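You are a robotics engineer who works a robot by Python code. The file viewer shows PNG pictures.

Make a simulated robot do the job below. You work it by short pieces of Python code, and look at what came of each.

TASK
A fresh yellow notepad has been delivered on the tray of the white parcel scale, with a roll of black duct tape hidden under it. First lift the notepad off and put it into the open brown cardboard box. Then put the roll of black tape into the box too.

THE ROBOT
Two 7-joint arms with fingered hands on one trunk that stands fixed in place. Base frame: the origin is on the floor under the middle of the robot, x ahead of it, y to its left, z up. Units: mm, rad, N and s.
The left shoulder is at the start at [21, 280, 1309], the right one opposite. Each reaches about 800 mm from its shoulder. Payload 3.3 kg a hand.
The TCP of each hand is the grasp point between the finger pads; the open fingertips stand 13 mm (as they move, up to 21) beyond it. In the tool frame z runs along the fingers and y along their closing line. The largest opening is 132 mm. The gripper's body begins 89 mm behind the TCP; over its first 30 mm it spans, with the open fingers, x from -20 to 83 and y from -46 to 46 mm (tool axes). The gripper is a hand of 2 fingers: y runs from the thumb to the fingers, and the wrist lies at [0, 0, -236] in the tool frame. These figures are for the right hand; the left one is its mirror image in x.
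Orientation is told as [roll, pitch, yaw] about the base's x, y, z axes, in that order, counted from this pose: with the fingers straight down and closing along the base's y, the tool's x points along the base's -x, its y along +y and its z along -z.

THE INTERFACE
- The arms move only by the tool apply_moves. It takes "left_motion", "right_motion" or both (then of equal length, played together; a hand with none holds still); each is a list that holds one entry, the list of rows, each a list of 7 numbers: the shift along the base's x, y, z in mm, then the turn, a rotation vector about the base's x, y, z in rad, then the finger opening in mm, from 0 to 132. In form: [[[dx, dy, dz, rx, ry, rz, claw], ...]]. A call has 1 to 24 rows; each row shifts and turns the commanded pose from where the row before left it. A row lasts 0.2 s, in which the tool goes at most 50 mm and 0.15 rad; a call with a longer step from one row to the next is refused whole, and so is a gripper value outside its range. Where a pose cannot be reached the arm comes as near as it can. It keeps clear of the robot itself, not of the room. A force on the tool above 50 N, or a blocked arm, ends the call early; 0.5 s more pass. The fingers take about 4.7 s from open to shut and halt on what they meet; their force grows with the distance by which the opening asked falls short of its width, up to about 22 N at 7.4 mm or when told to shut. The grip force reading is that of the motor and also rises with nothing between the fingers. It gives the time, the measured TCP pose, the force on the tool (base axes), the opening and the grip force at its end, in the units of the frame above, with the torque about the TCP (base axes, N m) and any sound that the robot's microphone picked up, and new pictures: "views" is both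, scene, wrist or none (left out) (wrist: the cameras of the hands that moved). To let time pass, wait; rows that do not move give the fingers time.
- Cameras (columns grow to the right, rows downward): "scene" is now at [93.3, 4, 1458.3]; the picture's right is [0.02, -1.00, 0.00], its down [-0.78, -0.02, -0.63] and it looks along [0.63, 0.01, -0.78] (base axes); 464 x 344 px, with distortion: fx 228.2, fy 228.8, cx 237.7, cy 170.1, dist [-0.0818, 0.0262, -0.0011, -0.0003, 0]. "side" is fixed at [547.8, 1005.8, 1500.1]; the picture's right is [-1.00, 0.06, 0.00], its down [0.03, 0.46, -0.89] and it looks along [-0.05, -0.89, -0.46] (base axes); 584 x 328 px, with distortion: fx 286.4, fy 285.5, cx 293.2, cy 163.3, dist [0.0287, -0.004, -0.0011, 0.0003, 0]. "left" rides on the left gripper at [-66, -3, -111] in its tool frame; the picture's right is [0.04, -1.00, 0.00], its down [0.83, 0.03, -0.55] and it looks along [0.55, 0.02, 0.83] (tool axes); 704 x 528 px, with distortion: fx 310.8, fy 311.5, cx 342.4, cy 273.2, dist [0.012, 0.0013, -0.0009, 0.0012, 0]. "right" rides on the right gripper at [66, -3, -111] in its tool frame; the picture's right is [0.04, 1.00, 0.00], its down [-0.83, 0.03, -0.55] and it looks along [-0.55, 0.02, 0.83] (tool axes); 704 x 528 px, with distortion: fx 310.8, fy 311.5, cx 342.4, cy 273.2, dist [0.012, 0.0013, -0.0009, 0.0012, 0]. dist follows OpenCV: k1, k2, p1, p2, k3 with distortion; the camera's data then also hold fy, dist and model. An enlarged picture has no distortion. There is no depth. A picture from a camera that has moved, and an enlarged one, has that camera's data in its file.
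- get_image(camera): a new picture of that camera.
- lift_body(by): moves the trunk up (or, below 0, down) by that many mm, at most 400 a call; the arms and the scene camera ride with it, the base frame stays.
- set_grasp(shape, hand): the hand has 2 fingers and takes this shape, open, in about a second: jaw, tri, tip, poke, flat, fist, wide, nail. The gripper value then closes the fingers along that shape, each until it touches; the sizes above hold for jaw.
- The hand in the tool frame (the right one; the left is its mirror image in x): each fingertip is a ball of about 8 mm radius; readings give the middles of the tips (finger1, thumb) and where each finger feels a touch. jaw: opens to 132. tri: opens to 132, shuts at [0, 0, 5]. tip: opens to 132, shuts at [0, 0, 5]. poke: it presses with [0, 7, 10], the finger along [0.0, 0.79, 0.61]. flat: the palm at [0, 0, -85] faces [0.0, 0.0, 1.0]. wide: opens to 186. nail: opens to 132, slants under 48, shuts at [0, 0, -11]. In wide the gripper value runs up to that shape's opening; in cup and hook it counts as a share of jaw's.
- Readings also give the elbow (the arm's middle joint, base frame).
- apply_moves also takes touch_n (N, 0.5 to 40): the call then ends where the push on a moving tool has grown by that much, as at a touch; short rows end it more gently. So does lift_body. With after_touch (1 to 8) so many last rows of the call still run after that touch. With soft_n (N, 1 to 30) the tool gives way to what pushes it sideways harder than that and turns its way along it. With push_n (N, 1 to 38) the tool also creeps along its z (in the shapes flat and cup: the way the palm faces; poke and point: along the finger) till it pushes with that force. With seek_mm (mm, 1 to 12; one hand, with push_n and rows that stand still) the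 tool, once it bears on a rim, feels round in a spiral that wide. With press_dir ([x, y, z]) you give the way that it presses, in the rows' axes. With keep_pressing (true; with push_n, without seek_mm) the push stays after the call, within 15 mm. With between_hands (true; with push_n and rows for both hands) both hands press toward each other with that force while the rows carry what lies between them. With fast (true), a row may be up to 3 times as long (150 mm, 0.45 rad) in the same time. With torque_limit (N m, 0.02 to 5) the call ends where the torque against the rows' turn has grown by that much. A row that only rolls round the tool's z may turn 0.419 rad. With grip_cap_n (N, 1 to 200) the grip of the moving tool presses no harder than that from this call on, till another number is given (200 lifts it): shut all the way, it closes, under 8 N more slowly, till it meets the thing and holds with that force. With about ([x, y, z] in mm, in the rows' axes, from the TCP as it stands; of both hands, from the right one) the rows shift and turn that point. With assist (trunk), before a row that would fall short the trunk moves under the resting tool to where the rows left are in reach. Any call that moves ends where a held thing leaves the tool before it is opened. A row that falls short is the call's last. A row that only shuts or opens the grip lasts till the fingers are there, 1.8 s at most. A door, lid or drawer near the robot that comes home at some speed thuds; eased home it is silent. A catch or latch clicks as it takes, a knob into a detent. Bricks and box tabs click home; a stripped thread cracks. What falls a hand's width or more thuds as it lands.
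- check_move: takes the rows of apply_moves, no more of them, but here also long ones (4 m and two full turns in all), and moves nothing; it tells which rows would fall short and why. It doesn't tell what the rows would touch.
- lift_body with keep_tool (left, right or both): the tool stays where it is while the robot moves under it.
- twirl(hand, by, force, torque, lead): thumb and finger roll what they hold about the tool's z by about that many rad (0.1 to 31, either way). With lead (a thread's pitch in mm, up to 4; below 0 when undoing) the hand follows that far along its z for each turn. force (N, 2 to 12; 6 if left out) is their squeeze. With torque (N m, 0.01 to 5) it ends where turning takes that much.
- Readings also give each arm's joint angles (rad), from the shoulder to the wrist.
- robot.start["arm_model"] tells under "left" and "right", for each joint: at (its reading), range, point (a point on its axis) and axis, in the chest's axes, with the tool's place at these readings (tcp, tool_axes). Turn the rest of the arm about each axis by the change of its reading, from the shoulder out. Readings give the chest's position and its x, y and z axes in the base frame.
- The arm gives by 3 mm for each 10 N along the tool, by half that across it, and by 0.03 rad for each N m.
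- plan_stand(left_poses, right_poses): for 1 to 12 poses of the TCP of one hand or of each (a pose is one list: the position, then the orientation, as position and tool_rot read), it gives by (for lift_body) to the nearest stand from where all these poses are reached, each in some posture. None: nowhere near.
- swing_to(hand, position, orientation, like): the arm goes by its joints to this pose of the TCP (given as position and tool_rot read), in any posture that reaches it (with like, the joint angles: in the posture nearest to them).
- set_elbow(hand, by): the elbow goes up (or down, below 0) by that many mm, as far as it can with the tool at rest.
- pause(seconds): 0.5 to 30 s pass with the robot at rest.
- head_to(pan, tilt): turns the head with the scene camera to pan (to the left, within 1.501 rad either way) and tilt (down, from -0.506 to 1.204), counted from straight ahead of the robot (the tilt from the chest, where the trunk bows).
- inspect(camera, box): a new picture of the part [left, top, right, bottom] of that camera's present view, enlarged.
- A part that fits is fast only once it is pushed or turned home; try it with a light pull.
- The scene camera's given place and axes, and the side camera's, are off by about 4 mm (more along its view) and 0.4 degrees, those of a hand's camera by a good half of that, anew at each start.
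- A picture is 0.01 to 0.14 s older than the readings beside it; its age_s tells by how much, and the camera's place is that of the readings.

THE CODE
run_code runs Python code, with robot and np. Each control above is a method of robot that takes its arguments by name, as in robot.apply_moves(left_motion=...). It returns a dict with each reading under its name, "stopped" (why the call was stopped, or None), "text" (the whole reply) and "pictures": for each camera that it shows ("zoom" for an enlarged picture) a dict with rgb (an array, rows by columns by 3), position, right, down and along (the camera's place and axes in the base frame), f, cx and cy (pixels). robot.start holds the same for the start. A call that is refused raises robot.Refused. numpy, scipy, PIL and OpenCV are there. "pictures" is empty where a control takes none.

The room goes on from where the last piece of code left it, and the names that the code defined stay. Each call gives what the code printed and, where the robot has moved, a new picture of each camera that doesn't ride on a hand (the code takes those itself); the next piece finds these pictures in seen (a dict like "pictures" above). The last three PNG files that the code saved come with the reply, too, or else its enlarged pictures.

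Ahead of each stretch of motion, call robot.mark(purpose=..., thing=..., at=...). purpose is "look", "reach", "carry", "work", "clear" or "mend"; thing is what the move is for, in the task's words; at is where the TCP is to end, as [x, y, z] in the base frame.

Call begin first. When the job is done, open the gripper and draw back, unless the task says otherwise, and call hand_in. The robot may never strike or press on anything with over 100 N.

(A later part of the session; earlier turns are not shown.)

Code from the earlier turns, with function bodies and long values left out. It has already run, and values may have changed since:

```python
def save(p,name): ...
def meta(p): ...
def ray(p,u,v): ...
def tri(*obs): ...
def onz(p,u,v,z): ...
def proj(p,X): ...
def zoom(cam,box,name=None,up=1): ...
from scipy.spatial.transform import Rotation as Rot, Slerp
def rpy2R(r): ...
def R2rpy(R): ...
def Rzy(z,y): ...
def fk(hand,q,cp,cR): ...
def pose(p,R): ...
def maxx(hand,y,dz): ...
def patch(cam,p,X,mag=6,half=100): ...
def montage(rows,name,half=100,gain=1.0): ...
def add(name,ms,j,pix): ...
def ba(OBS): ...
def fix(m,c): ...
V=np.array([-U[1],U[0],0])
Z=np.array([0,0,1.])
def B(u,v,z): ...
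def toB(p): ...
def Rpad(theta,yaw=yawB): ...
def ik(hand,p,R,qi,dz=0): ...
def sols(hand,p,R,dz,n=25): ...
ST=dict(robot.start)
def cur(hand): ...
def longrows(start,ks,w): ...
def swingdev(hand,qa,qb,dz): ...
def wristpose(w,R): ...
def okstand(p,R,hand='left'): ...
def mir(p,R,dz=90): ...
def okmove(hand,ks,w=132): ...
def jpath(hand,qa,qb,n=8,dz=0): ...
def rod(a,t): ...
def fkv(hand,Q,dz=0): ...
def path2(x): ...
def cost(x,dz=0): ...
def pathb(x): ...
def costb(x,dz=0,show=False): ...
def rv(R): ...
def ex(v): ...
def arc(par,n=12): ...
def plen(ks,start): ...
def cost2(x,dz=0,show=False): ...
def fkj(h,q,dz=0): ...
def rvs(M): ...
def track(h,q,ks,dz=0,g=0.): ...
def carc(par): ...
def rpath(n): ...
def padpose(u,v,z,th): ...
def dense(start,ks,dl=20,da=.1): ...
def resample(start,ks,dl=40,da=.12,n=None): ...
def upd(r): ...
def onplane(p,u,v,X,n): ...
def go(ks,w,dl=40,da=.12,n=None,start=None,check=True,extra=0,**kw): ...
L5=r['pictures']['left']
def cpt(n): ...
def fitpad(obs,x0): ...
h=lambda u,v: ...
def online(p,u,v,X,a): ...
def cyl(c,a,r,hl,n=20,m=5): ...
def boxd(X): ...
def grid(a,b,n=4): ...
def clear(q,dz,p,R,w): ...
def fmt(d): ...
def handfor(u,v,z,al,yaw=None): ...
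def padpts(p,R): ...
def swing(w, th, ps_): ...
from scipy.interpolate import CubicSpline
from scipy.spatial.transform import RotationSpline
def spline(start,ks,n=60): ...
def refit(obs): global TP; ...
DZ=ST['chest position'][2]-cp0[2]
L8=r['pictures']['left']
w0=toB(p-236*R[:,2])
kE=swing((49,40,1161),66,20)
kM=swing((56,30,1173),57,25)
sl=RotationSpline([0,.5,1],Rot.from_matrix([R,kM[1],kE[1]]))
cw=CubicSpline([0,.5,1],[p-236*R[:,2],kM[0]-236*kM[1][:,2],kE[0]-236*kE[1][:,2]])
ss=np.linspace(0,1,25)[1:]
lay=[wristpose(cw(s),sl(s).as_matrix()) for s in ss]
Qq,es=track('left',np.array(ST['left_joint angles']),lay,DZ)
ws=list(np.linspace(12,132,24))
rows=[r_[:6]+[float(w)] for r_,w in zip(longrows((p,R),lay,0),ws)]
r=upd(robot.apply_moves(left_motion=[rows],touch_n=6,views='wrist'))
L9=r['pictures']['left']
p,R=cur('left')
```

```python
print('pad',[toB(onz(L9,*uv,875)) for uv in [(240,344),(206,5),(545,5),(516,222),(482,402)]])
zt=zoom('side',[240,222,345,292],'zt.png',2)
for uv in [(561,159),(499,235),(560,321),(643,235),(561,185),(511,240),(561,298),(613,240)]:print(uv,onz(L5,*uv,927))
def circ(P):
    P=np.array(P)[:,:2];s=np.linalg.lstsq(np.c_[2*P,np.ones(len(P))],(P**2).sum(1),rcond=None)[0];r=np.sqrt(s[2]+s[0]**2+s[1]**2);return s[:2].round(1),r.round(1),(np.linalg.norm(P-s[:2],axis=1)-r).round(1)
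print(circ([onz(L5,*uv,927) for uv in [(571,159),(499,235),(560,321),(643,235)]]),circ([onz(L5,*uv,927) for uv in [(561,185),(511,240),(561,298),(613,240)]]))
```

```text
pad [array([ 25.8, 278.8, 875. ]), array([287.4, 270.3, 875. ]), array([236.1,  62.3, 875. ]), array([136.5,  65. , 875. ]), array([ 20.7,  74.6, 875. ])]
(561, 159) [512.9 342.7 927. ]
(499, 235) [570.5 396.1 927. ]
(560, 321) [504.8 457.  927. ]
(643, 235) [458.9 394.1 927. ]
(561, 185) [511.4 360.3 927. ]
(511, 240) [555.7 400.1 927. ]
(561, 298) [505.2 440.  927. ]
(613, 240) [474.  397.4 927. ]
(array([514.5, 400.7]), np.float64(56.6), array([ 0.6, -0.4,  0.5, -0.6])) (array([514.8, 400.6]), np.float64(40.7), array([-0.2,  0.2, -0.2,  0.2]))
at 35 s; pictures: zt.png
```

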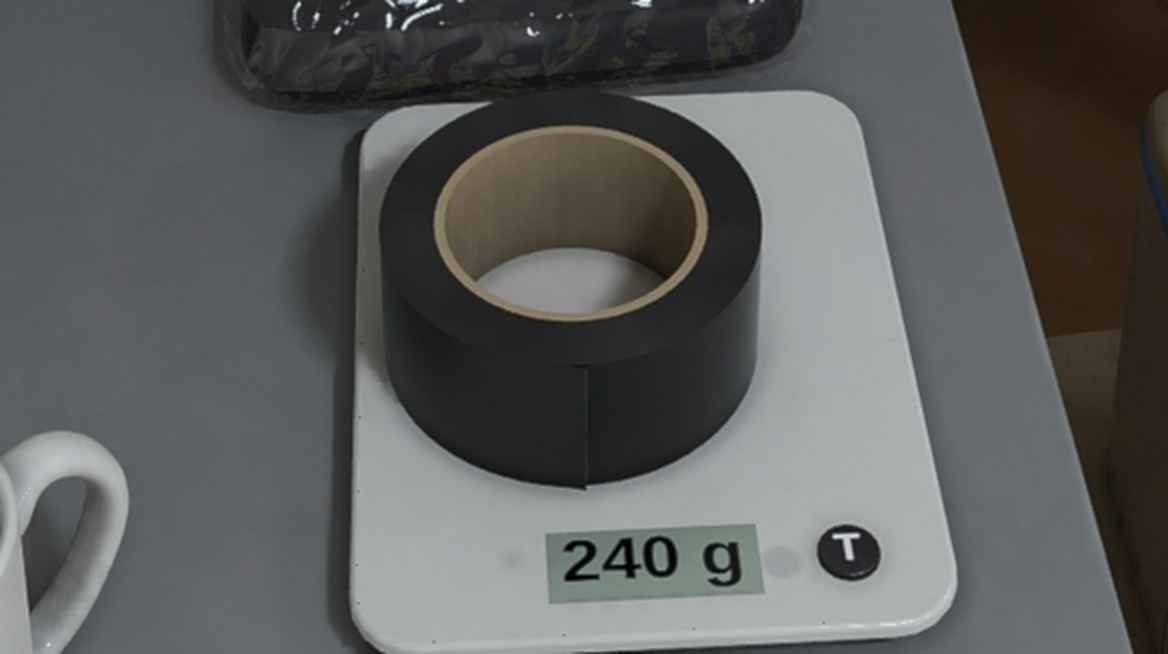

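```python
ztf=fix(zt,'side');print(circ([onz(ztf,*h(*uv),927) for uv in [(434,222),(708,222),(572,125),(572,321)]]))
TC=np.array([514.6,400.6,927.])
Rt_=swing((0,0,0),77,9)[1]
GT=TC-47.3*V+[0,0,-14]-4*Rt_[:,2];PT_=GT+[0,0,65]
print(GT)
out=[swing((47,36,1260),67,19),swing((35,12,1375),70,16),wristpose((440,190,1400),swing((0,0,0),74,12)[1]),wristpose((432,400,1320),Rt_),(PT_,Rt_)]
sp=spline(cur('left'),out)
kk=resample(cur('left'),sp,40,.12);print(len(kk))
Qq,es=track('left',np.array(ST['left_joint angles']),kk,DZ)
for i,(k,q,e) in enumerate(zip(kk,Qq,es)):print(k[0].round(),e.round(1),q.round(2),fmt(clear(q,DZ,k[0],k[1],max(50,132-4*i))))
back=[(GT,Rt_),(GT+[0,0,100],Rt_),wristpose((435,300,1410),Rt_),swing((40,15,1410),72,12),swing((47,35,1260),74,10),swing((48,44,1146),77,9)]
print(okmove('left',out+back,50))
```

```text
(array([515.8, 397.1]), np.float64(41.1), array([-0., -0.,  0.,  0.]))
[469.6636 418.0146 916.8495]
19
[547. -74. 997.] 14.4 [ 1.79 -0.2  -2.04  0.8  -0.71  0.45  2.45] j5=99 j6=52 fore=108 fl=43 palm=29 cam=51 fing=37
[ 543.  -70. 1037.] 5.1 [ 1.9  -0.2  -2.08  0.84 -0.7   0.54  2.53] j5=134 j6=92 fore=145 fl=58 palm=40 cam=64 fing=33
[ 538.  -66. 1076.] 5.0 [ 2.01 -0.2  -2.13  0.87 -0.68  0.64  2.61] j5=169 j6=132 fore=182 fl=87 palm=50 cam=82 fing=27
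[ 531.  -58. 1115.] 5.2 [ 2.12 -0.2  -2.2   0.9  -0.63  0.75  2.7 ] j5=204 j6=173 fore=217 fl=122 palm=73 cam=110 fing=25
[ 522.  -43. 1151.] 3.3 [ 2.23 -0.2  -2.27  0.91 -0.58  0.88  2.78] j5=237 j6=214 fore=251 fl=157 palm=104 cam=141 fing=27
[ 511.  -15. 1175.] 0.1 [ 2.31 -0.16 -2.29  0.94 -0.61  0.96  2.76] j5=266 j6=244 fore=279 fl=183 palm=129 cam=162 fing=38
[ 501.   23. 1185.] 0.1 [ 2.37 -0.06 -2.29  1.08 -0.65  0.95  2.73] j5=283 j6=257 fore=297 fl=194 palm=140 cam=171 fing=47
[ 493.   62. 1185.] 0.0 [ 2.42  0.04 -2.3   1.21 -0.67  0.93  2.7 ] j5=292 j6=266 fore=306 fl=199 palm=146 cam=172 fing=51
[ 486.  101. 1181.] 0.0 [ 2.46  0.13 -2.33  1.32 -0.68  0.91  2.65] j5=299 j6=275 fore=313 fl=205 palm=154 cam=171 fing=56
[ 480.  140. 1175.] 0.0 [ 2.49  0.22 -2.38  1.4  -0.69  0.89  2.6 ] j5=306 j6=282 fore=320 fl=211 palm=161 cam=170 fing=73
[ 476.  179. 1168.] 0.0 [ 2.52  0.29 -2.44  1.46 -0.69  0.89  2.54] j5=314 j6=287 fore=328 fl=218 palm=171 cam=173 fing=96
[ 472.  218. 1160.] 0.0 [ 2.54  0.36 -2.5   1.5  -0.7   0.88  2.46] j5=323 j6=294 fore=337 fl=229 palm=183 cam=175 fing=118
[ 470.  256. 1148.] 0.1 [ 2.55  0.42 -2.57  1.52 -0.71  0.87  2.37] j5=331 j6=303 fore=344 fl=241 palm=199 cam=180 fing=145
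[ 469.  293. 1132.] 0.0 [ 2.52  0.5  -2.57  1.51 -0.8   0.84  2.24] j5=337 j6=312 fore=351 fl=255 palm=215 cam=189 fing=174
[ 468.  326. 1111.] 0.0 [ 2.48  0.58 -2.57  1.49 -0.87  0.8   2.12] j5=342 j6=321 fore=355 fl=269 palm=232 cam=200 fing=204
[ 468.  355. 1084.] 0.8 [ 2.42  0.65 -2.57  1.47 -0.89  0.74  2.03] j5=343 j6=326 fore=357 fl=281 palm=249 cam=212 fing=232
[ 469.  379. 1052.] 0.0 [ 2.35  0.71 -2.56  1.45 -0.89  0.69  1.96] j5=343 j6=329 fore=356 fl=292 palm=264 cam=223 fing=256
[ 469.  400. 1017.] 0.2 [ 2.27  0.76 -2.57  1.42 -0.86  0.64  1.9 ] j5=342 j6=333 fore=356 fl=304 palm=281 cam=238 fing=276
[470. 418. 982.] 0.0 [ 2.18  0.8  -2.56  1.38 -0.82  0.61  1.84] j5=342 j6=339 fore=356 fl=318 palm=299 cam=255 fing=295
(False, "left hand would fall short: row 9, 10, 11 (row 9: the arm would meet the robot's body; short by 23.0 mm and 0.0 rad; no clear posture reaches the last pose from here; it does with the tool turned by [0.105, -0.227, 0.07] rad about the base axes; with assist the robot looks for a place from which the rows are in reach)")
at 35 s; pictures: scene, side
```

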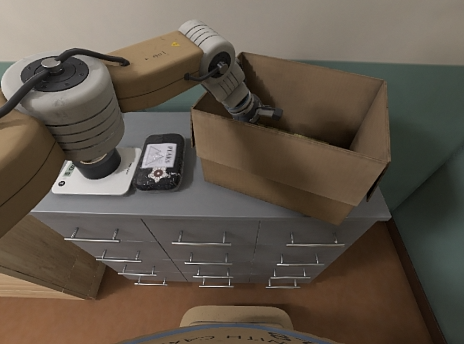

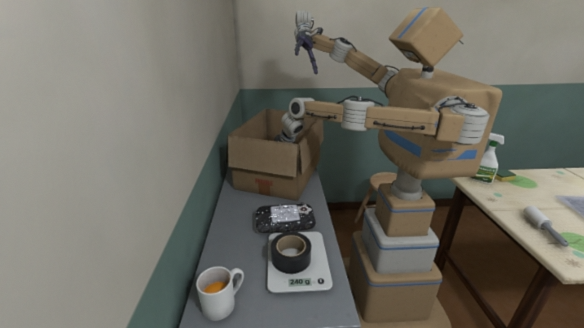

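```python
for a,b in [(swing((35,-15,1385),62,16),swing((47,30,1260),70,13)),(swing((25,-30,1375),58,20),swing((45,25,1260),68,14)),(swing((20,0,1390),66,18),swing((42,35,1260),72,13))]:
    back=[(GT,Rt_),(GT+[0,0,100],Rt_),wristpose((435,300,1390),swing((0,0,0),70,12)[1]),a,b,swing((48,44,1146),77,9)]
    print(toB(a[0]),toB(b[0]),okmove('left',out+back,50)[1][:200])
```

```text
[ 100.1   91.5 1184.7] [ 100.1  108.6 1043.9] left hand would fall short: row 11 (row 11: the arm would meet the robot's body; short by 42.0 mm and 0.052 rad; no clear posture reaches the last pose from here; it does with the tool turned by [0.10
[ 105.7   87.5 1186.9] [ 102.1  110.8 1047.7] left hand would fall short: row 11 (row 11: the arm would meet the robot's body; short by 33.0 mm and 0.052 rad; no clear posture reaches the last pose from here; it does with the tool turned by [0.10
[  92.9   91.3 1185. ] [  95.1  106.1 1041.3] left hand would fall short: row 11 (row 11: the arm would meet the robot's body; short by 41.0 mm and 0.035 rad; no clear posture reaches the last pose from here; it does with the tool turned by [0.10
at 35 s; pictures: scene, side
```

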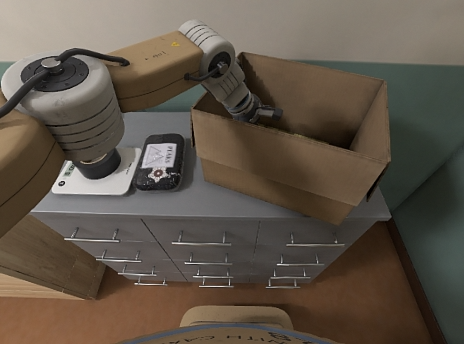

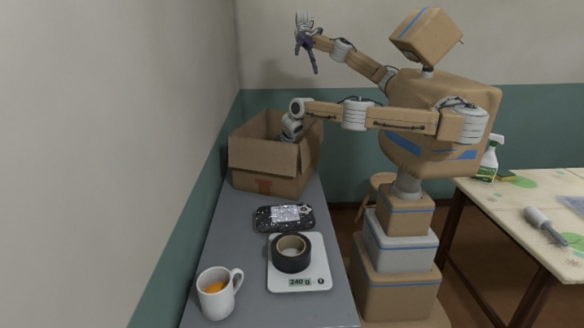

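```python
a,b=swing((25,-20,1380),61,19),swing((42,30,1260),69,14)
for w,th,ps_ in [((48,44,1146),77,9),((44,40,1148),76,10),((42,36,1150),74,12),((40,42,1150),74,12),((48,32,1150),74,12),((46,40,1155),72,14)]:
    k=swing(w,th,ps_)
    back=[(GT,Rt_),(GT+[0,0,100],Rt_),wristpose((435,300,1390),swing((0,0,0),70,12)[1]),a,b,k]
    print(w,th,ps_,toB(k[0]),'| direct',okmove('left',[k],50)[1][:110],'| chain',okmove('left',out+back,50)[1][:110])
```

```text
(48, 44, 1146) 77 9 [ 84.9  96.4 918.9] | direct left hand would fall short: row 1 (row 1: the arm would meet the robot's body; short by 23.0 mm and 0.087 rad; | chain left hand would fall short: row 11 (row 11: the arm would meet the robot's body; short by 32.0 mm and 0.035 ra
(44, 40, 1148) 76 10 [ 85.   96.2 922.5] | direct every row is in reach | chain every row is in reach
(42, 36, 1150) 74 12 [ 91.1  99.6 928.1] | direct every row is in reach | chain every row is in reach
(40, 42, 1150) 74 12 [ 89.1 105.6 928.1] | direct every row is in reach | chain every row is in reach
(48, 32, 1150) 74 12 [ 97.1  95.6 928.1] | direct every row is in reach | chain every row is in reach
(46, 40, 1155) 72 14 [103.1 110.8 937.2] | direct every row is in reach | chain every row is in reach
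at 35 s; pictures: scene, side
```

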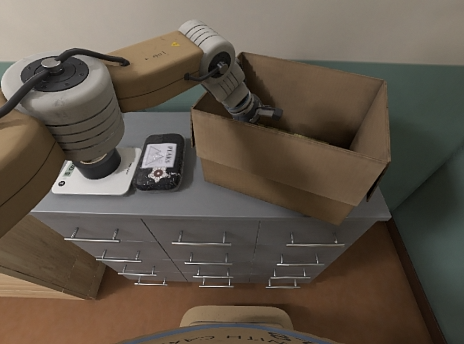

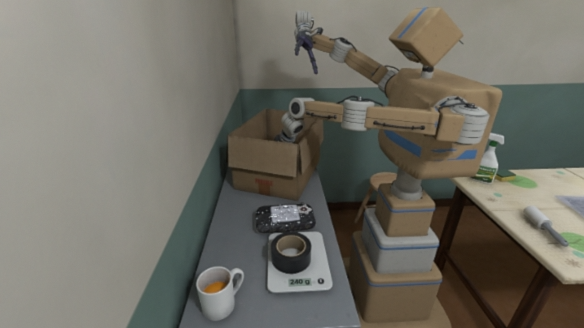

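```python
Rt_=swing((0,0,0),76,10)[1]
TC=np.array([515,399.5,927.]);GT=TC-47.3*V+[0,0,-14]-4*Rt_[:,2];PT_=GT+[0,0,60]
out=[swing((46,35,1260),67,19),swing((33,10,1375),70,16),wristpose((440,190,1400),swing((0,0,0),74,12)[1]),wristpose((430,405,1320),Rt_),(PT_,Rt_)]
kk=resample(cur('left'),spline(cur('left'),out),38,.12)
rows=[r_[:6]+[float(max(50,132-5*(i+1)))] for i,r_ in enumerate(longrows(cur('left'),kk,0))]
c=robot.check_move(left_motion=[rows])['text'];print(len(rows),c)
if c.startswith('every'):
    robot.mark(purpose='clear',thing='yellow notepad',at=[float(v) for v in kk[5][0]])
    r=upd(robot.apply_moves(left_motion=[rows[:6]]))
    if r['stopped'] is None:
        robot.mark(purpose='reach',thing='roll of black duct tape',at=[float(v) for v in GT])
        r=upd(robot.apply_moves(left_motion=[rows[6:]],views='wrist'));L10=r['pictures']['left'];save(L10,'l.png')
print(PT_)
```

```text
21 every row is in reach
left fingertips at the last pose, as now bent (base frame): [[534.0, 391.0, 990.0], [402.0, 440.0, 954.0]]
stopped None t 37.6
  position [511.7, -27.5, 1163.7]
  tool_rot [0.358, -0.259, -2.027]
  contact_force [0.2, -0.1, -0.4]
  torque [-0.01, -0.03, -0.02]
  width 100.2
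  gripper_force 0.1
  joint angles [2.171, -0.201, -1.895, 0.719, -1.194, 0.735, 2.299]
  elbow [262.6, 194.4, 1374.3]
  left_fingertips: [[-0.3, 58.7, 4.3], [0.2, -59.5, 5.2]]
  left joints allow a turn about the tool's z of: [6.109, -0.349]
  trunk travel left (down, up): [-510.0, 251.0]
  chest position: [9.5, -2.1, 1230.2]
stopped None t 41.8
  position [468.8, 417.3, 976.2]
  tool_rot [0.248, -0.165, -1.968]
  contact_force [0.9, 0.1, 0.5]
  torque [0.01, 0.03, 0.03]
  width 49.8
  gripper_force 0.1
  joint angles [2.007, 0.944, -2.131, 1.363, -1.136, 0.435, 1.665]
  elbow [200.7, 505.0, 1294.1]
  left_fingertips: [[0.4, 33.2, 4.8], [0.6, -32.6, 3.9]]
  left joints allow a turn about the tool's z of: [4.712, -1.396]
  trunk travel left (down, up): [-510.0, 251.0]
  chest position: [8.4, -0.2, 1227.5]
[470.0275 417.0016 976.8222]
at 42 s; pictures: scene, side, l.png
```

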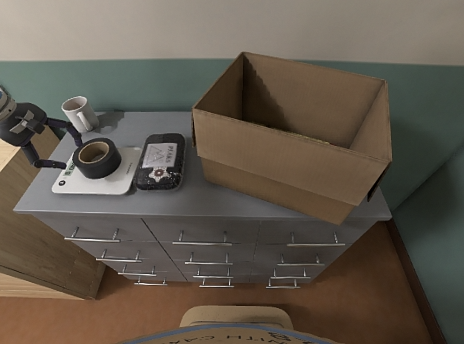

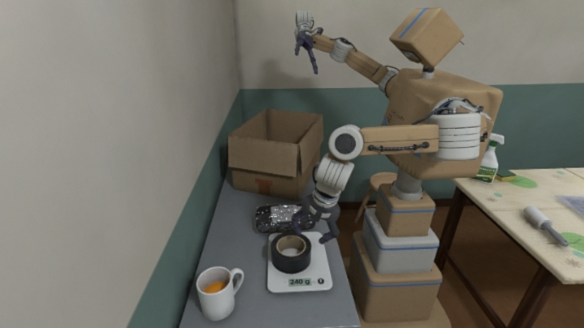

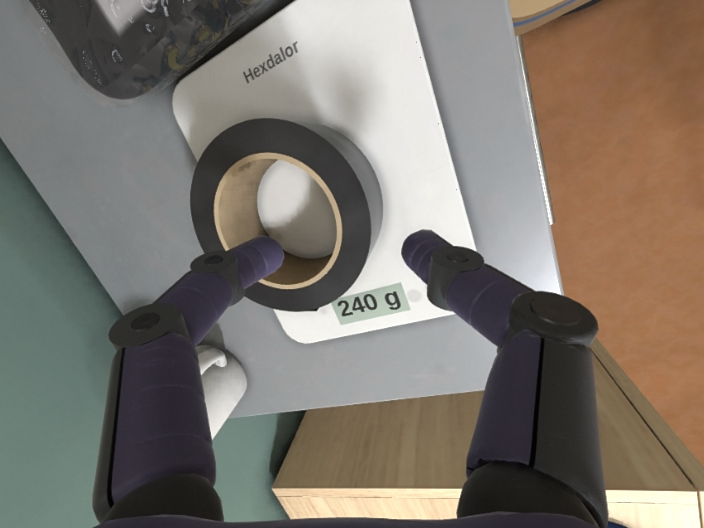

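```python
for z in (924,927,930):
    print(z,circ([onz(L10,*uv,z) for uv in [(265,153),(214,205),(343,232),(293,289)]]),circ([onz(L10,*uv,z) for uv in [(262,118),(190,200),(371,225),(293,311)]]),circ([onz(L5,*uv,z) for uv in [(561,185),(511,240),(561,298),(613,240)]])[:2])
```

```text
924 (array([522.1, 401.5]), np.float64(42.4), array([-0.2,  0.1,  0.2, -0.1])) (array([522.1, 401.2]), np.float64(59.3), array([-0.,  0.,  0., -0.])) (array([517.7, 400.9]), np.float64(41.3))
927 (array([520.3, 401.3]), np.float64(41.7), array([-0.1,  0.1,  0.1, -0.1])) (array([520.4, 400.8]), np.float64(58.2), array([-0.,  0.,  0., -0.])) (array([514.8, 400.6]), np.float64(40.7))
930 (array([518.5, 401. ]), np.float64(40.9), array([-0.2,  0.2,  0.2, -0.1])) (array([518.6, 400.6]), np.float64(57.2), array([-0.,  0.,  0., -0.])) (array([512. , 400.4]), np.float64(40.1))
at 42 s; pictures: none, as the robot has not moved
```

```python
TC=np.array([519,401,927.]);GT=TC-47.7*V+[0,0,-14]-4*Rt_[:,2]
robot.mark(purpose='reach',thing='roll of black duct tape',at=[float(v) for v in GT])
r=go([(GT,Rt_)],38,dl=12)
if r and r['stopped'] is None and abs(r['left_contact_force'][2])<2.5:
    r=upd(robot.apply_moves(left_motion=[[[0,0,0,0,0,0,0]]*2],views='wrist'));L11=r['pictures']['left'];save(L11,'l.png')
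zt=zoom('side',[240,200,380,295],'zt.png',2)
```

```text
stopped None t 43.2
  position [471.3, 418.3, 916.9]
  tool_rot [0.25, -0.176, -1.969]
  contact_force [0.3, 0.6, 0.5]
  torque [0.02, -0.01, 0.02]
  width 37.3
  gripper_force 0.1
  joint angles [1.836, 0.935, -2.115, 1.306, -1.005, 0.4, 1.644]
  elbow [214.2, 504.1, 1262.2]
  left_fingertips: [[-0.1, 26.3, 5.2], [0.2, -28.5, 3.9]]
  left joints allow a turn about the tool's z of: [4.712, -1.571]
  trunk travel left (down, up): [-510.0, 251.0]
  chest position: [8.7, -0.1, 1227.5]
stopped None t 45.0
  position [471.1, 418.5, 916.4]
  tool_rot [0.25, -0.176, -1.969]
  contact_force [0.4, -0.8, -0.5]
  torque [0.03, 0.08, -0.01]
  width 15.0
  gripper_force 22.1
  joint angles [1.836, 0.935, -2.117, 1.307, -1.005, 0.4, 1.646]
  elbow [216.6, 500.7, 1262.9]
  left_mean force: [0.25, -0.06, 0.16]
  left_fingertips: [[0.5, 16.0, 5.6], [-0.3, -12.1, 4.4]]
  left_touch: [[-1.2, 12.1, 3.6], [0.9, -6.1, 5.2]]
  left joints allow a turn about the tool's z of: [4.712, -1.571]
  trunk travel left (down, up): [-510.0, 251.0]
  chest position: [8.7, -0.0, 1227.4]
at 45 s; pictures: scene, side, l.png, zt.png
```

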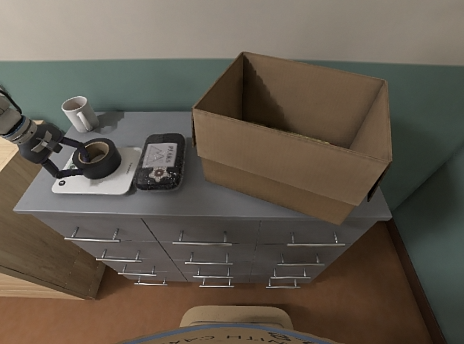

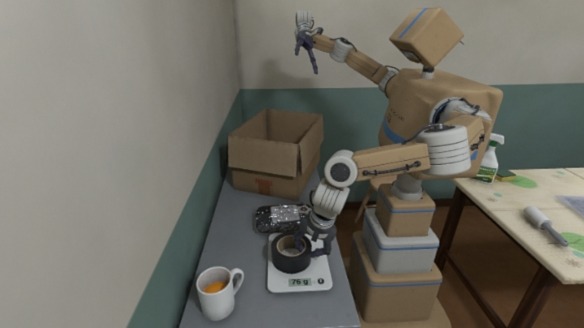

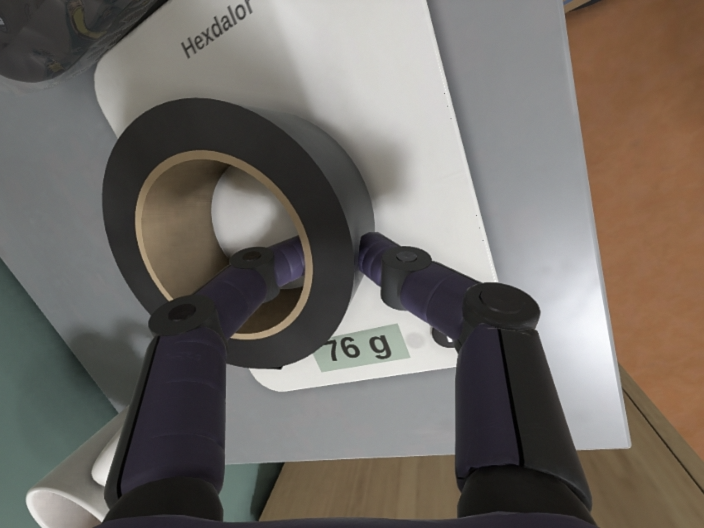

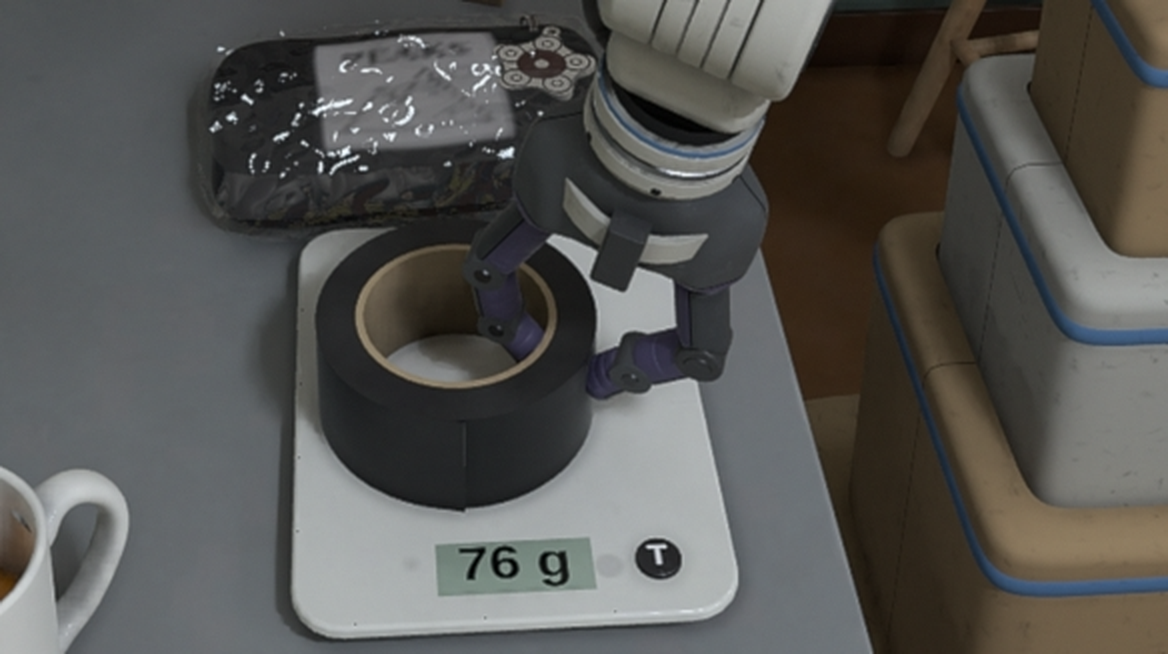

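```python
KF=swing((44,40,1148),76,10)
robot.mark(purpose='carry',thing='roll of black duct tape',at=[float(v) for v in KF[0]])
pg,Rgr=cur('left')
r=upd(robot.apply_moves(left_motion=[[[0,0,d,0,0,0,0] for d in (6,12,18,22,22)]],views='wrist'));L12=r['pictures']['left'];save(L12,'l.png')
zt=zoom('side',[240,190,380,285],'zt.png',2)
```

```text
stopped None t 46.3
  position [471.5, 418.0, 997.9]
  tool_rot [0.25, -0.176, -1.969]
  contact_force [0.6, 0.0, -1.6]
  torque [0.03, 0.17, 0.02]
  width 15.0
  gripper_force 22.0
  joint angles [2.046, 0.913, -2.136, 1.304, -1.183, 0.49, 1.632]
  elbow [206.7, 495.7, 1299.0]
  left_fingertips: [[0.5, 16.0, 5.6], [-0.3, -12.1, 4.4]]
  left_touch: [[-0.6, 12.6, 4.2], [1.4, -6.7, 5.1]]
  left joints allow a turn about the tool's z of: [4.712, -1.396]
  trunk travel left (down, up): [-510.0, 251.0]
  chest position: [8.8, 0.6, 1229.6]
at 46 s; pictures: scene, side, l.png, zt.png
```

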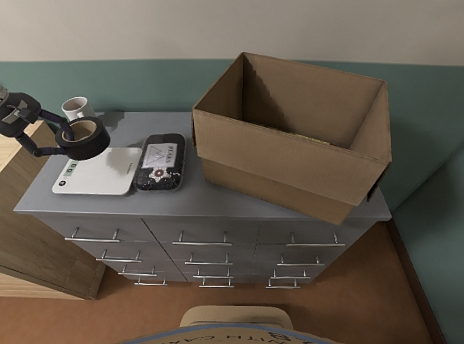

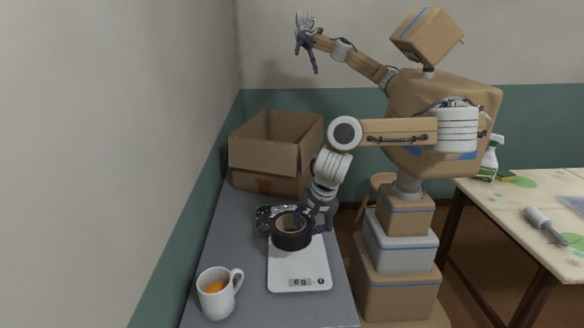

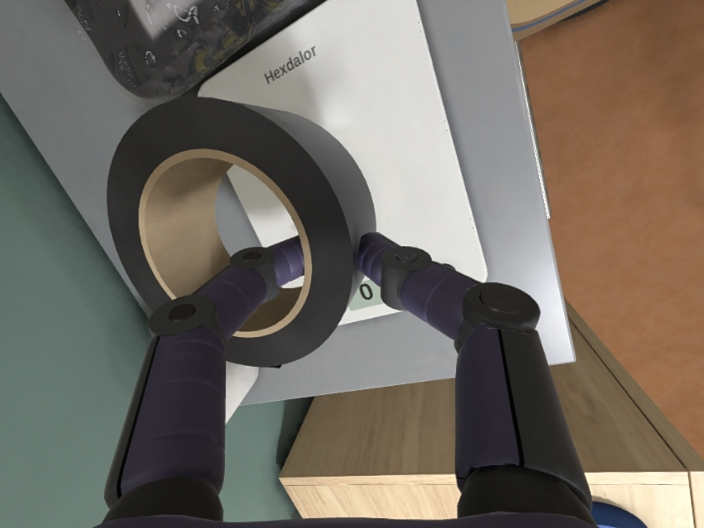

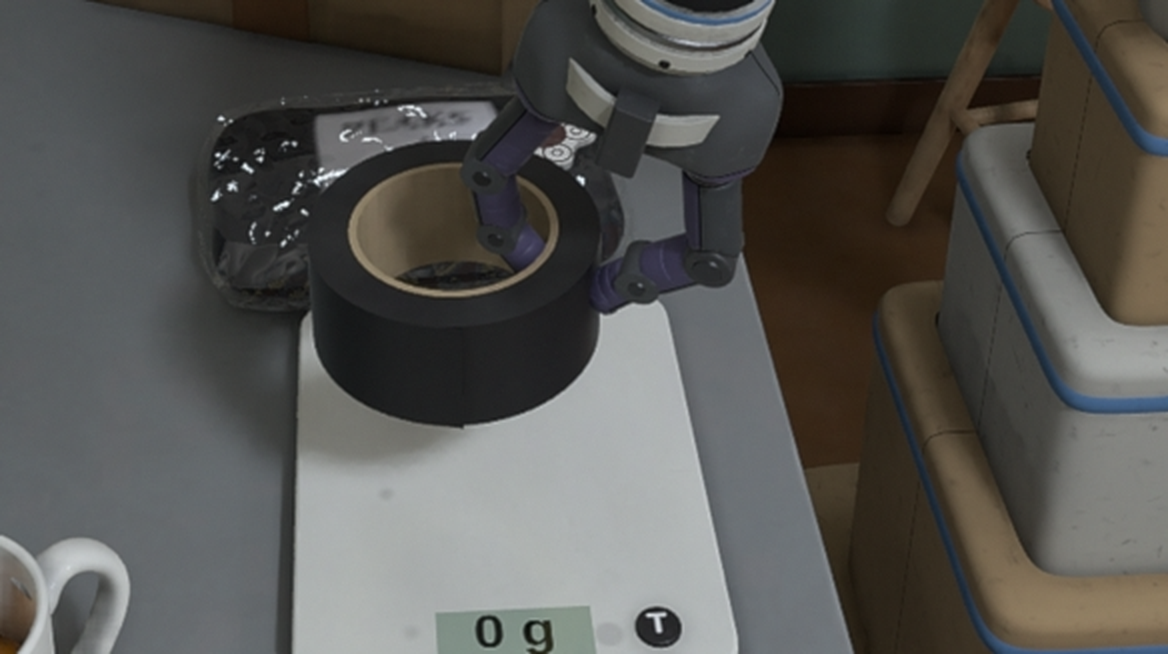

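```python
tape_t=(cyl(np.array([519,401,902.5]),Z,58,25,n=24,m=3)-pg)@Rgr
ks=[wristpose((425,400,1330),swing((0,0,0),73,11)[1]),wristpose((415,250,1385),swing((0,0,0),66,15)[1]),swing((25,-20,1378),61,19),swing((42,25,1280),68,15),swing((44,38,1185),74,11)]
kk=resample(cur('left'),spline(cur('left'),ks),32,.1);print(len(kk))
Qq,es=track('left',np.array(ST['left_joint angles']),kk,DZ);mn=1e9
for k,q,e in zip(kk,Qq,es):
    c=clear(q,DZ,k[0],k[1],16);c['tape']=boxd(k[0]+tape_t@k[1].T).min();mn=min(mn,min(c.values()));print(k[0].round(),e.round(1),fmt(c))
if mn>15:
    r=go(kk,0,dl=32,da=.1,views='wrist')
    if r:
        L13=r['pictures']['left'];save(L13,'l.png');zb=zoom('side',[220,70,380,160],'zb.png',2);zc=zoom('scene',[160,0,320,120],'zc.png',2)
        p,R=cur('left');print(toB(p),toB(p-236*R[:,2]),fmt(clear(np.array(ST['left_joint angles']),DZ,p,R,16)))
```

```text
24
[ 472.  401. 1025.] 0.0 j5=360 j6=348 fore=373 fl=311 palm=286 cam=244 fing=284 tape=230
[ 472.  384. 1051.] 0.0 j5=360 j6=344 fore=374 fl=301 palm=272 cam=232 fing=266 tape=213
[ 472.  365. 1077.] 0.0 j5=361 j6=341 fore=375 fl=292 palm=260 cam=223 fing=247 tape=194
[ 473.  343. 1100.] 0.0 j5=362 j6=337 fore=375 fl=284 palm=248 cam=214 fing=226 tape=173
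[ 473.  318. 1120.] 0.0 j5=360 j6=332 fore=374 fl=274 palm=236 cam=206 fing=202 tape=149
[ 473.  291. 1136.] 0.0 j5=357 j6=324 fore=371 fl=262 palm=222 cam=197 fing=177 tape=122
[ 474.  261. 1148.] 0.0 j5=352 j6=315 fore=365 fl=250 palm=209 cam=190 fing=152 tape=96
[ 476.  231. 1158.] 0.0 j5=347 j6=306 fore=359 fl=239 palm=194 cam=184 fing=127 tape=71
[ 477.  201. 1166.] 0.0 j5=341 j6=299 fore=352 fl=229 palm=182 cam=181 fing=105 tape=51
[ 480.  170. 1174.] 0.0 j5=335 j6=292 fore=346 fl=221 palm=172 cam=177 fing=83 tape=44
[ 483.  139. 1182.] 0.0 j5=331 j6=286 fore=340 fl=215 palm=165 cam=174 fing=69 tape=45
[ 486.  109. 1190.] 0.0 j5=326 j6=278 fore=335 fl=208 palm=157 cam=176 fing=66 tape=49
[ 490.   78. 1197.] 0.0 j5=322 j6=270 fore=331 fl=203 palm=150 cam=179 fing=72 tape=54
[ 495.   47. 1203.] 0.0 j5=318 j6=262 fore=326 fl=199 palm=145 cam=181 fing=80 tape=59
[ 501.   16. 1204.] 0.0 j5=312 j6=255 fore=319 fl=196 palm=143 cam=181 fing=87 tape=64
[ 508.  -15. 1199.] 0.0 j5=300 j6=244 fore=307 fl=189 palm=136 cam=175 fing=91 tape=69
[ 517.  -38. 1180.] 0.1 j5=278 j6=225 fore=287 fl=171 palm=118 cam=157 fing=86 tape=66
[ 525.  -47. 1151.] 0.1 j5=251 j6=200 fore=260 fl=146 palm=94 cam=133 fing=68 tape=56
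[ 531.  -49. 1119.] 0.1 j5=224 j6=174 fore=234 fl=120 palm=70 cam=107 fing=48 tape=50
[ 535.  -47. 1088.] 2.5 j5=196 j6=148 fore=206 fl=95 palm=49 cam=83 fing=36 tape=44
[ 537.  -43. 1056.] 2.8 j5=163 j6=120 fore=175 fl=70 palm=36 cam=63 fing=35 tape=40
[ 537.  -39. 1025.] 5.5 j5=137 j6=92 fore=149 fl=48 palm=27 cam=51 fing=35 tape=35
[536. -34. 994.] 8.1 j5=114 j6=64 fore=123 fl=32 palm=18 cam=42 fing=33 tape=31
[533. -29. 962.] 10.9 j5=89 j6=36 fore=98 fl=24 palm=15 cam=36 fing=30 tape=27
at 46 s; pictures: none, as the robot has not moved
```

```python
r=go(kk,0,dl=32,da=.1,views='wrist')
if r:
    L13=r['pictures']['left'];save(L13,'l.png');zb=zoom('side',[220,70,380,160],'zb.png',2);zc=zoom('scene',[160,0,320,120],'zc.png',2)
    p,R=cur('left');print(toB(p),toB(p-236*R[:,2]),fmt(clear(np.array(ST['left_joint angles']),DZ,p,R,16)))
```

```text
stopped None t 52.4
  position [534.4, -25.2, 959.5]
  tool_rot [0.281, -0.183, -1.984]
  contact_force [0.8, 0.0, -2.7]
  torque [0.07, 0.1, 0.04]
  width 14.9
  gripper_force 22.4
  joint angles [1.782, -0.271, -2.1, 0.709, -0.93, 0.513, 2.386]
  elbow [294.8, 178.2, 1267.5]
  left_fingertips: [[0.5, 16.0, 5.6], [-0.3, -12.1, 4.4]]
  left_touch: [[-1.7, 11.7, 4.3], [0.1, -6.8, 5.0]]
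  left joints allow a turn about the tool's z of: [1.396, -0.524]
  trunk travel left (down, up): [-510.0, 251.0]
  chest position: [10.0, -3.1, 1229.2]
[ 85.4 101.7 959.5] [  40.6   38.7 1182.5] j5=85 j6=37 fore=96 fl=21 palm=15 cam=36 fing=30
at 52 s; pictures: scene, side, l.png, zb.png, zc.png
```

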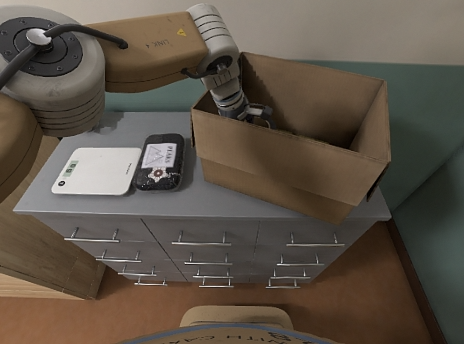

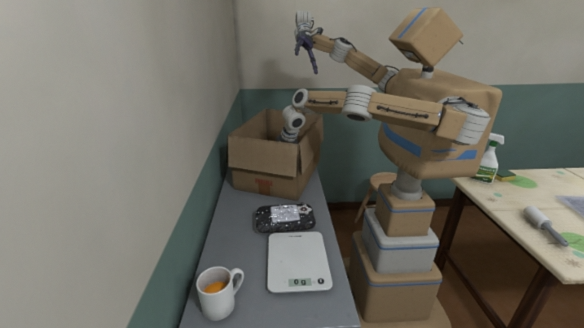

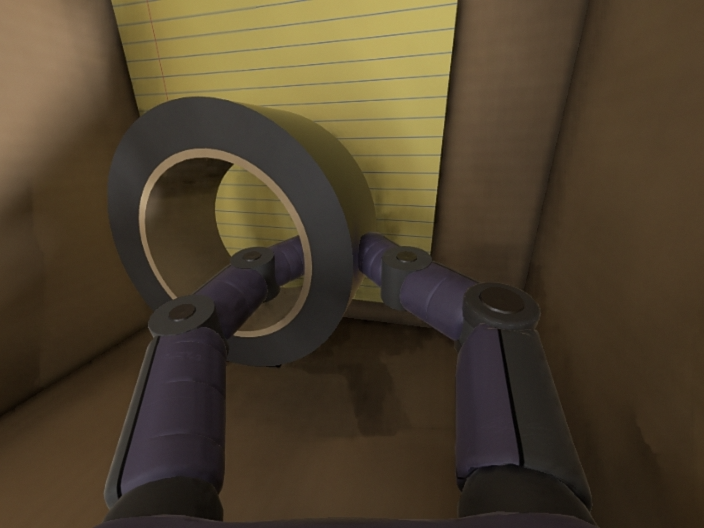

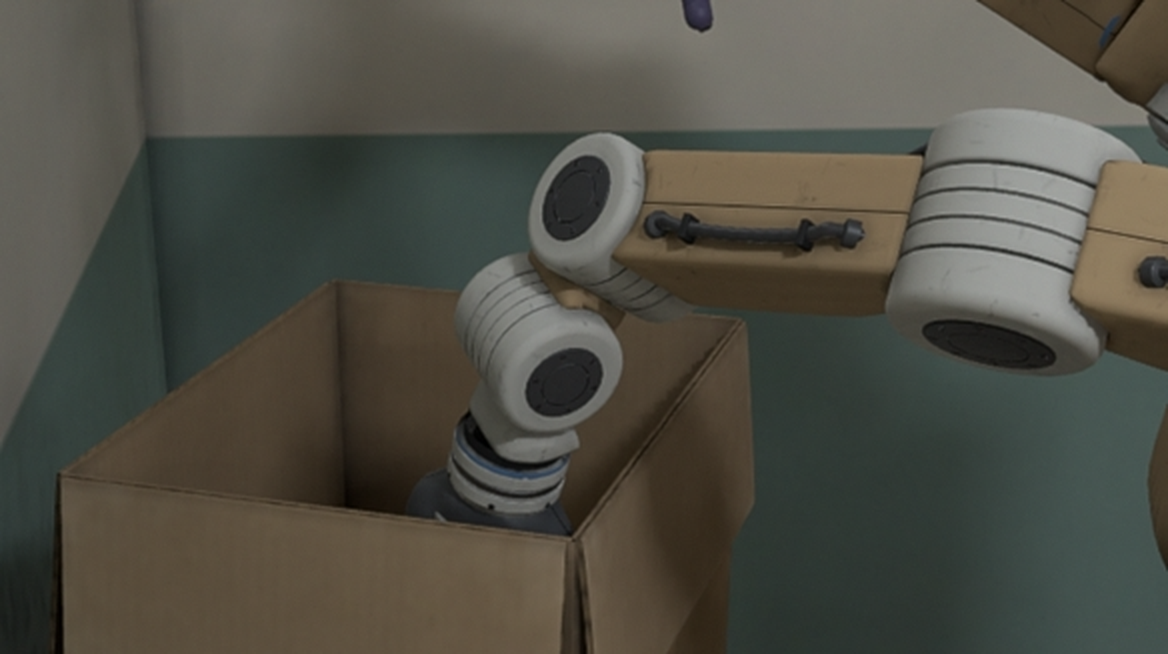

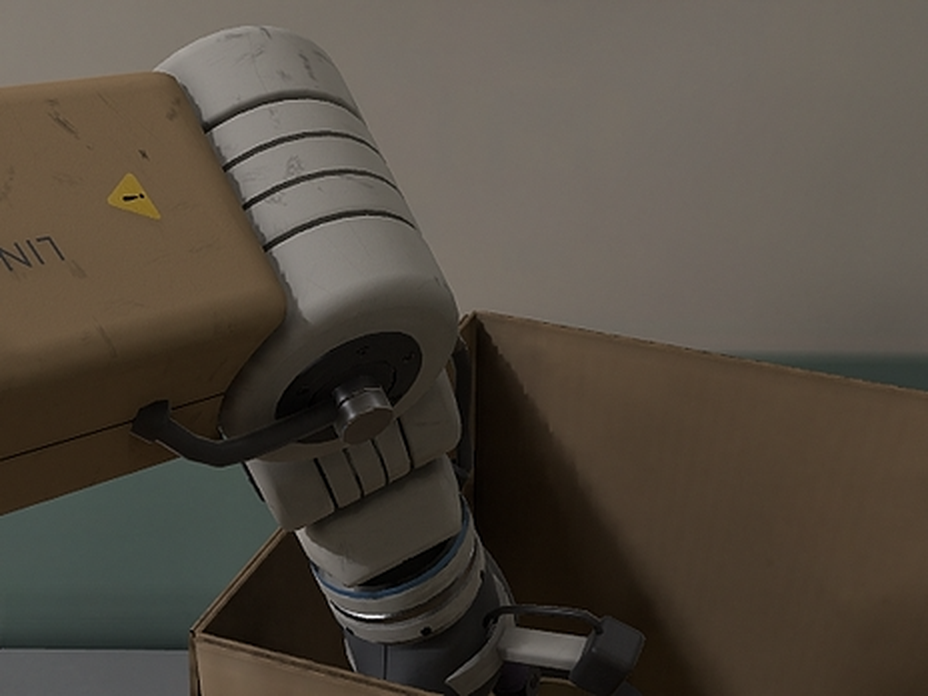

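```python
cp_now=np.array(ST['chest position']);cR_now=np.array(ST['chest axes']).T
qn=np.array(ST['left_joint angles']);p,R=cur('left');t,Rm,_,_=fkj('left',qn,DZ)
for w,th,ps_ in [((43,41,1152),76,10),((43,41,1147),77,9),((42,41,1145),77,9),((43,42,1143),77,9),((41,40,1147),78,8)]:
    k=swing(w,th,ps_);q,e,pts=ik('left',k[0]+t-p,k[1]@R.T@Rm,qn,DZ)
    print(w,toB(k[0]),q.round(2),fmt(clear(q,DZ,k[0],k[1],36)),'tape',(k[0]+tape_t@k[1].T)[:,2].min().round(1),boxd(k[0]+tape_t@k[1].T).min().round(),okmove('left',resample((p,R),[k],5),0)[1][:110])
```

```text
(43, 41, 1152) [ 84.   97.2 926.5] [ 1.71 -0.32 -2.17  0.63 -0.91  0.54  2.39] j5=54 j6=10 fore=66 fl=16 palm=15 cam=36 fing=23 tape 887.1 22.0 left hand would fall short: row 7 (row 7: the arm would meet the robot's body; short by 5.0 mm and 0.0 rad; no
(43, 41, 1147) [ 79.9  93.4 919.9] [ 1.7  -0.33 -2.2   0.62 -0.91  0.56  2.39] j5=49 j6=6 fore=60 fl=15 palm=13 cam=35 fing=20 tape 878.3 17.0 left hand would fall short: row 6, 7, 9 (row 6: the arm would meet the robot's body; short by 3.0 mm and 0.0 r
(42, 41, 1145) [ 78.9  93.4 917.9] [ 1.7  -0.33 -2.2   0.62 -0.91  0.55  2.39] j5=47 j6=4 fore=59 fl=14 palm=13 cam=35 fing=20 tape 876.3 16.0 left hand would fall short: row 6, 7, 9 (row 6: the arm would meet the robot's body; short by 4.0 mm and 0.0 r
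(43, 42, 1143) [ 79.9  94.4 915.9] [ 1.69 -0.34 -2.22  0.6  -0.9   0.57  2.39] j5=44 j6=4 fore=56 fl=14 palm=14 cam=36 fing=21 tape 874.3 17.0 left hand would fall short: row 5, 6, 7, 9 (row 5: the arm would meet the robot's body; short by 4.0 mm and 0.
(41, 40, 1147) [ 73.8  88.6 918.4] [ 1.71 -0.33 -2.21  0.62 -0.93  0.57  2.39] j5=49 j6=6 fore=61 fl=12 palm=10 cam=33 fing=16 tape 874.6 10.0 left hand would fall short: row 7, 8, 9 (row 7: the arm would meet the robot's body; short by 4.0 mm and 0.0 r
at 52 s; pictures: scene, side
```

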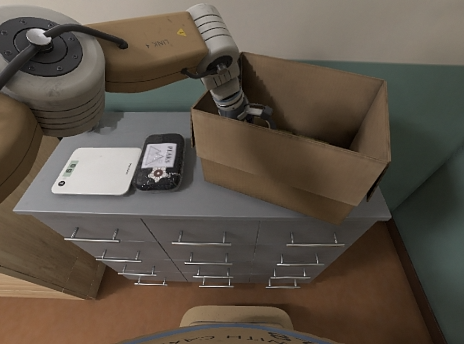

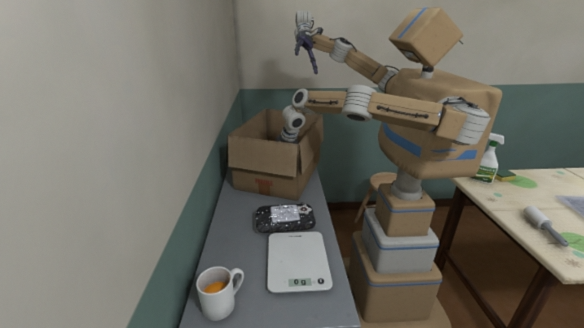

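```python
sel=None
for w,th,ps_ in [((40.5,38.7,1149),78,9.5),((39,38.5,1149),78,9.5),((38,38,1149),78,10),((37,37,1149),78,10)]:
    k=swing(w,th,ps_);q,e,pts=ik('left',k[0]+t-p,k[1]@R.T@Rm,qn,DZ);ok=okmove('left',resample((p,R),[k],4),0);c=clear(q,DZ,k[0],k[1],32)
    print(w,toB(k[0]),fmt(c),'tape',(k[0]+tape_t@k[1].T)[:,2].min().round(1),boxd(k[0]+tape_t@k[1].T).min().round(),ok[1][:110])
    if ok[0] and sel is None and min(c.values())>=4: sel=k
if sel:
    robot.mark(purpose='carry',thing='roll of black duct tape',at=[float(v) for v in sel[0]])
    r=go([sel],0,dl=4,touch_n=2,views='wrist')
    L14=r['pictures']['left'];save(L14,'l.png');zb=zoom('side',[220,70,380,160],'zb.png',2)
    p,R=cur('left');print(toB(p),toB(p-236*R[:,2]),fmt(clear(np.array(ST['left_joint angles']),DZ,p,R,16)))
```

```text
(40.5, 38.7, 1149) [ 79.5  87.1 921.3] j5=53 j6=8 fore=64 fl=13 palm=9 cam=31 fing=15 tape 878.3 17.0 every row is in reach
(39, 38.5, 1149) [ 78.   86.9 921.3] j5=53 j6=8 fore=64 fl=11 palm=9 cam=31 fing=15 tape 878.3 15.0 every row is in reach
(38, 38, 1149) [ 79.   86.3 921.7] j5=54 j6=7 fore=64 fl=11 palm=8 cam=30 fing=14 tape 878.8 17.0 every row is in reach
(37, 37, 1149) [ 78.   85.3 921.7] j5=54 j6=7 fore=65 fl=10 palm=7 cam=29 fing=13 tape 878.8 16.0 every row is in reach
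stopped None t 55.3
  position [521.1, -15.6, 923.6]
  tool_rot [0.216, -0.162, -1.963]
  contact_force [-0.4, -0.4, -3.1]
  torque [0.05, 0.12, 0.0]
  width 13.6
  gripper_force 22.2
  joint angles [1.738, -0.3, -2.222, 0.709, -0.866, 0.569, 2.457]
  elbow [296.3, 173.7, 1252.7]
  left_fingertips: [[0.5, 16.0, 5.6], [0.3, -12.6, 3.8]]
  left_touch: [[-1.4, 11.5, 3.8], [0.9, -8.2, 5.9]]
  left joints allow a turn about the tool's z of: [0.698, 0.0]
  trunk travel left (down, up): [-510.0, 251.0]
  chest position: [10.0, -3.3, 1229.4]
[ 81.1  85.9 923.6] [  42.1   36.7 1151.1] j5=53 j6=9 fore=64 fl=11 palm=7 cam=29 fing=16
at 55 s; pictures: scene, side, l.png, zb.png
```

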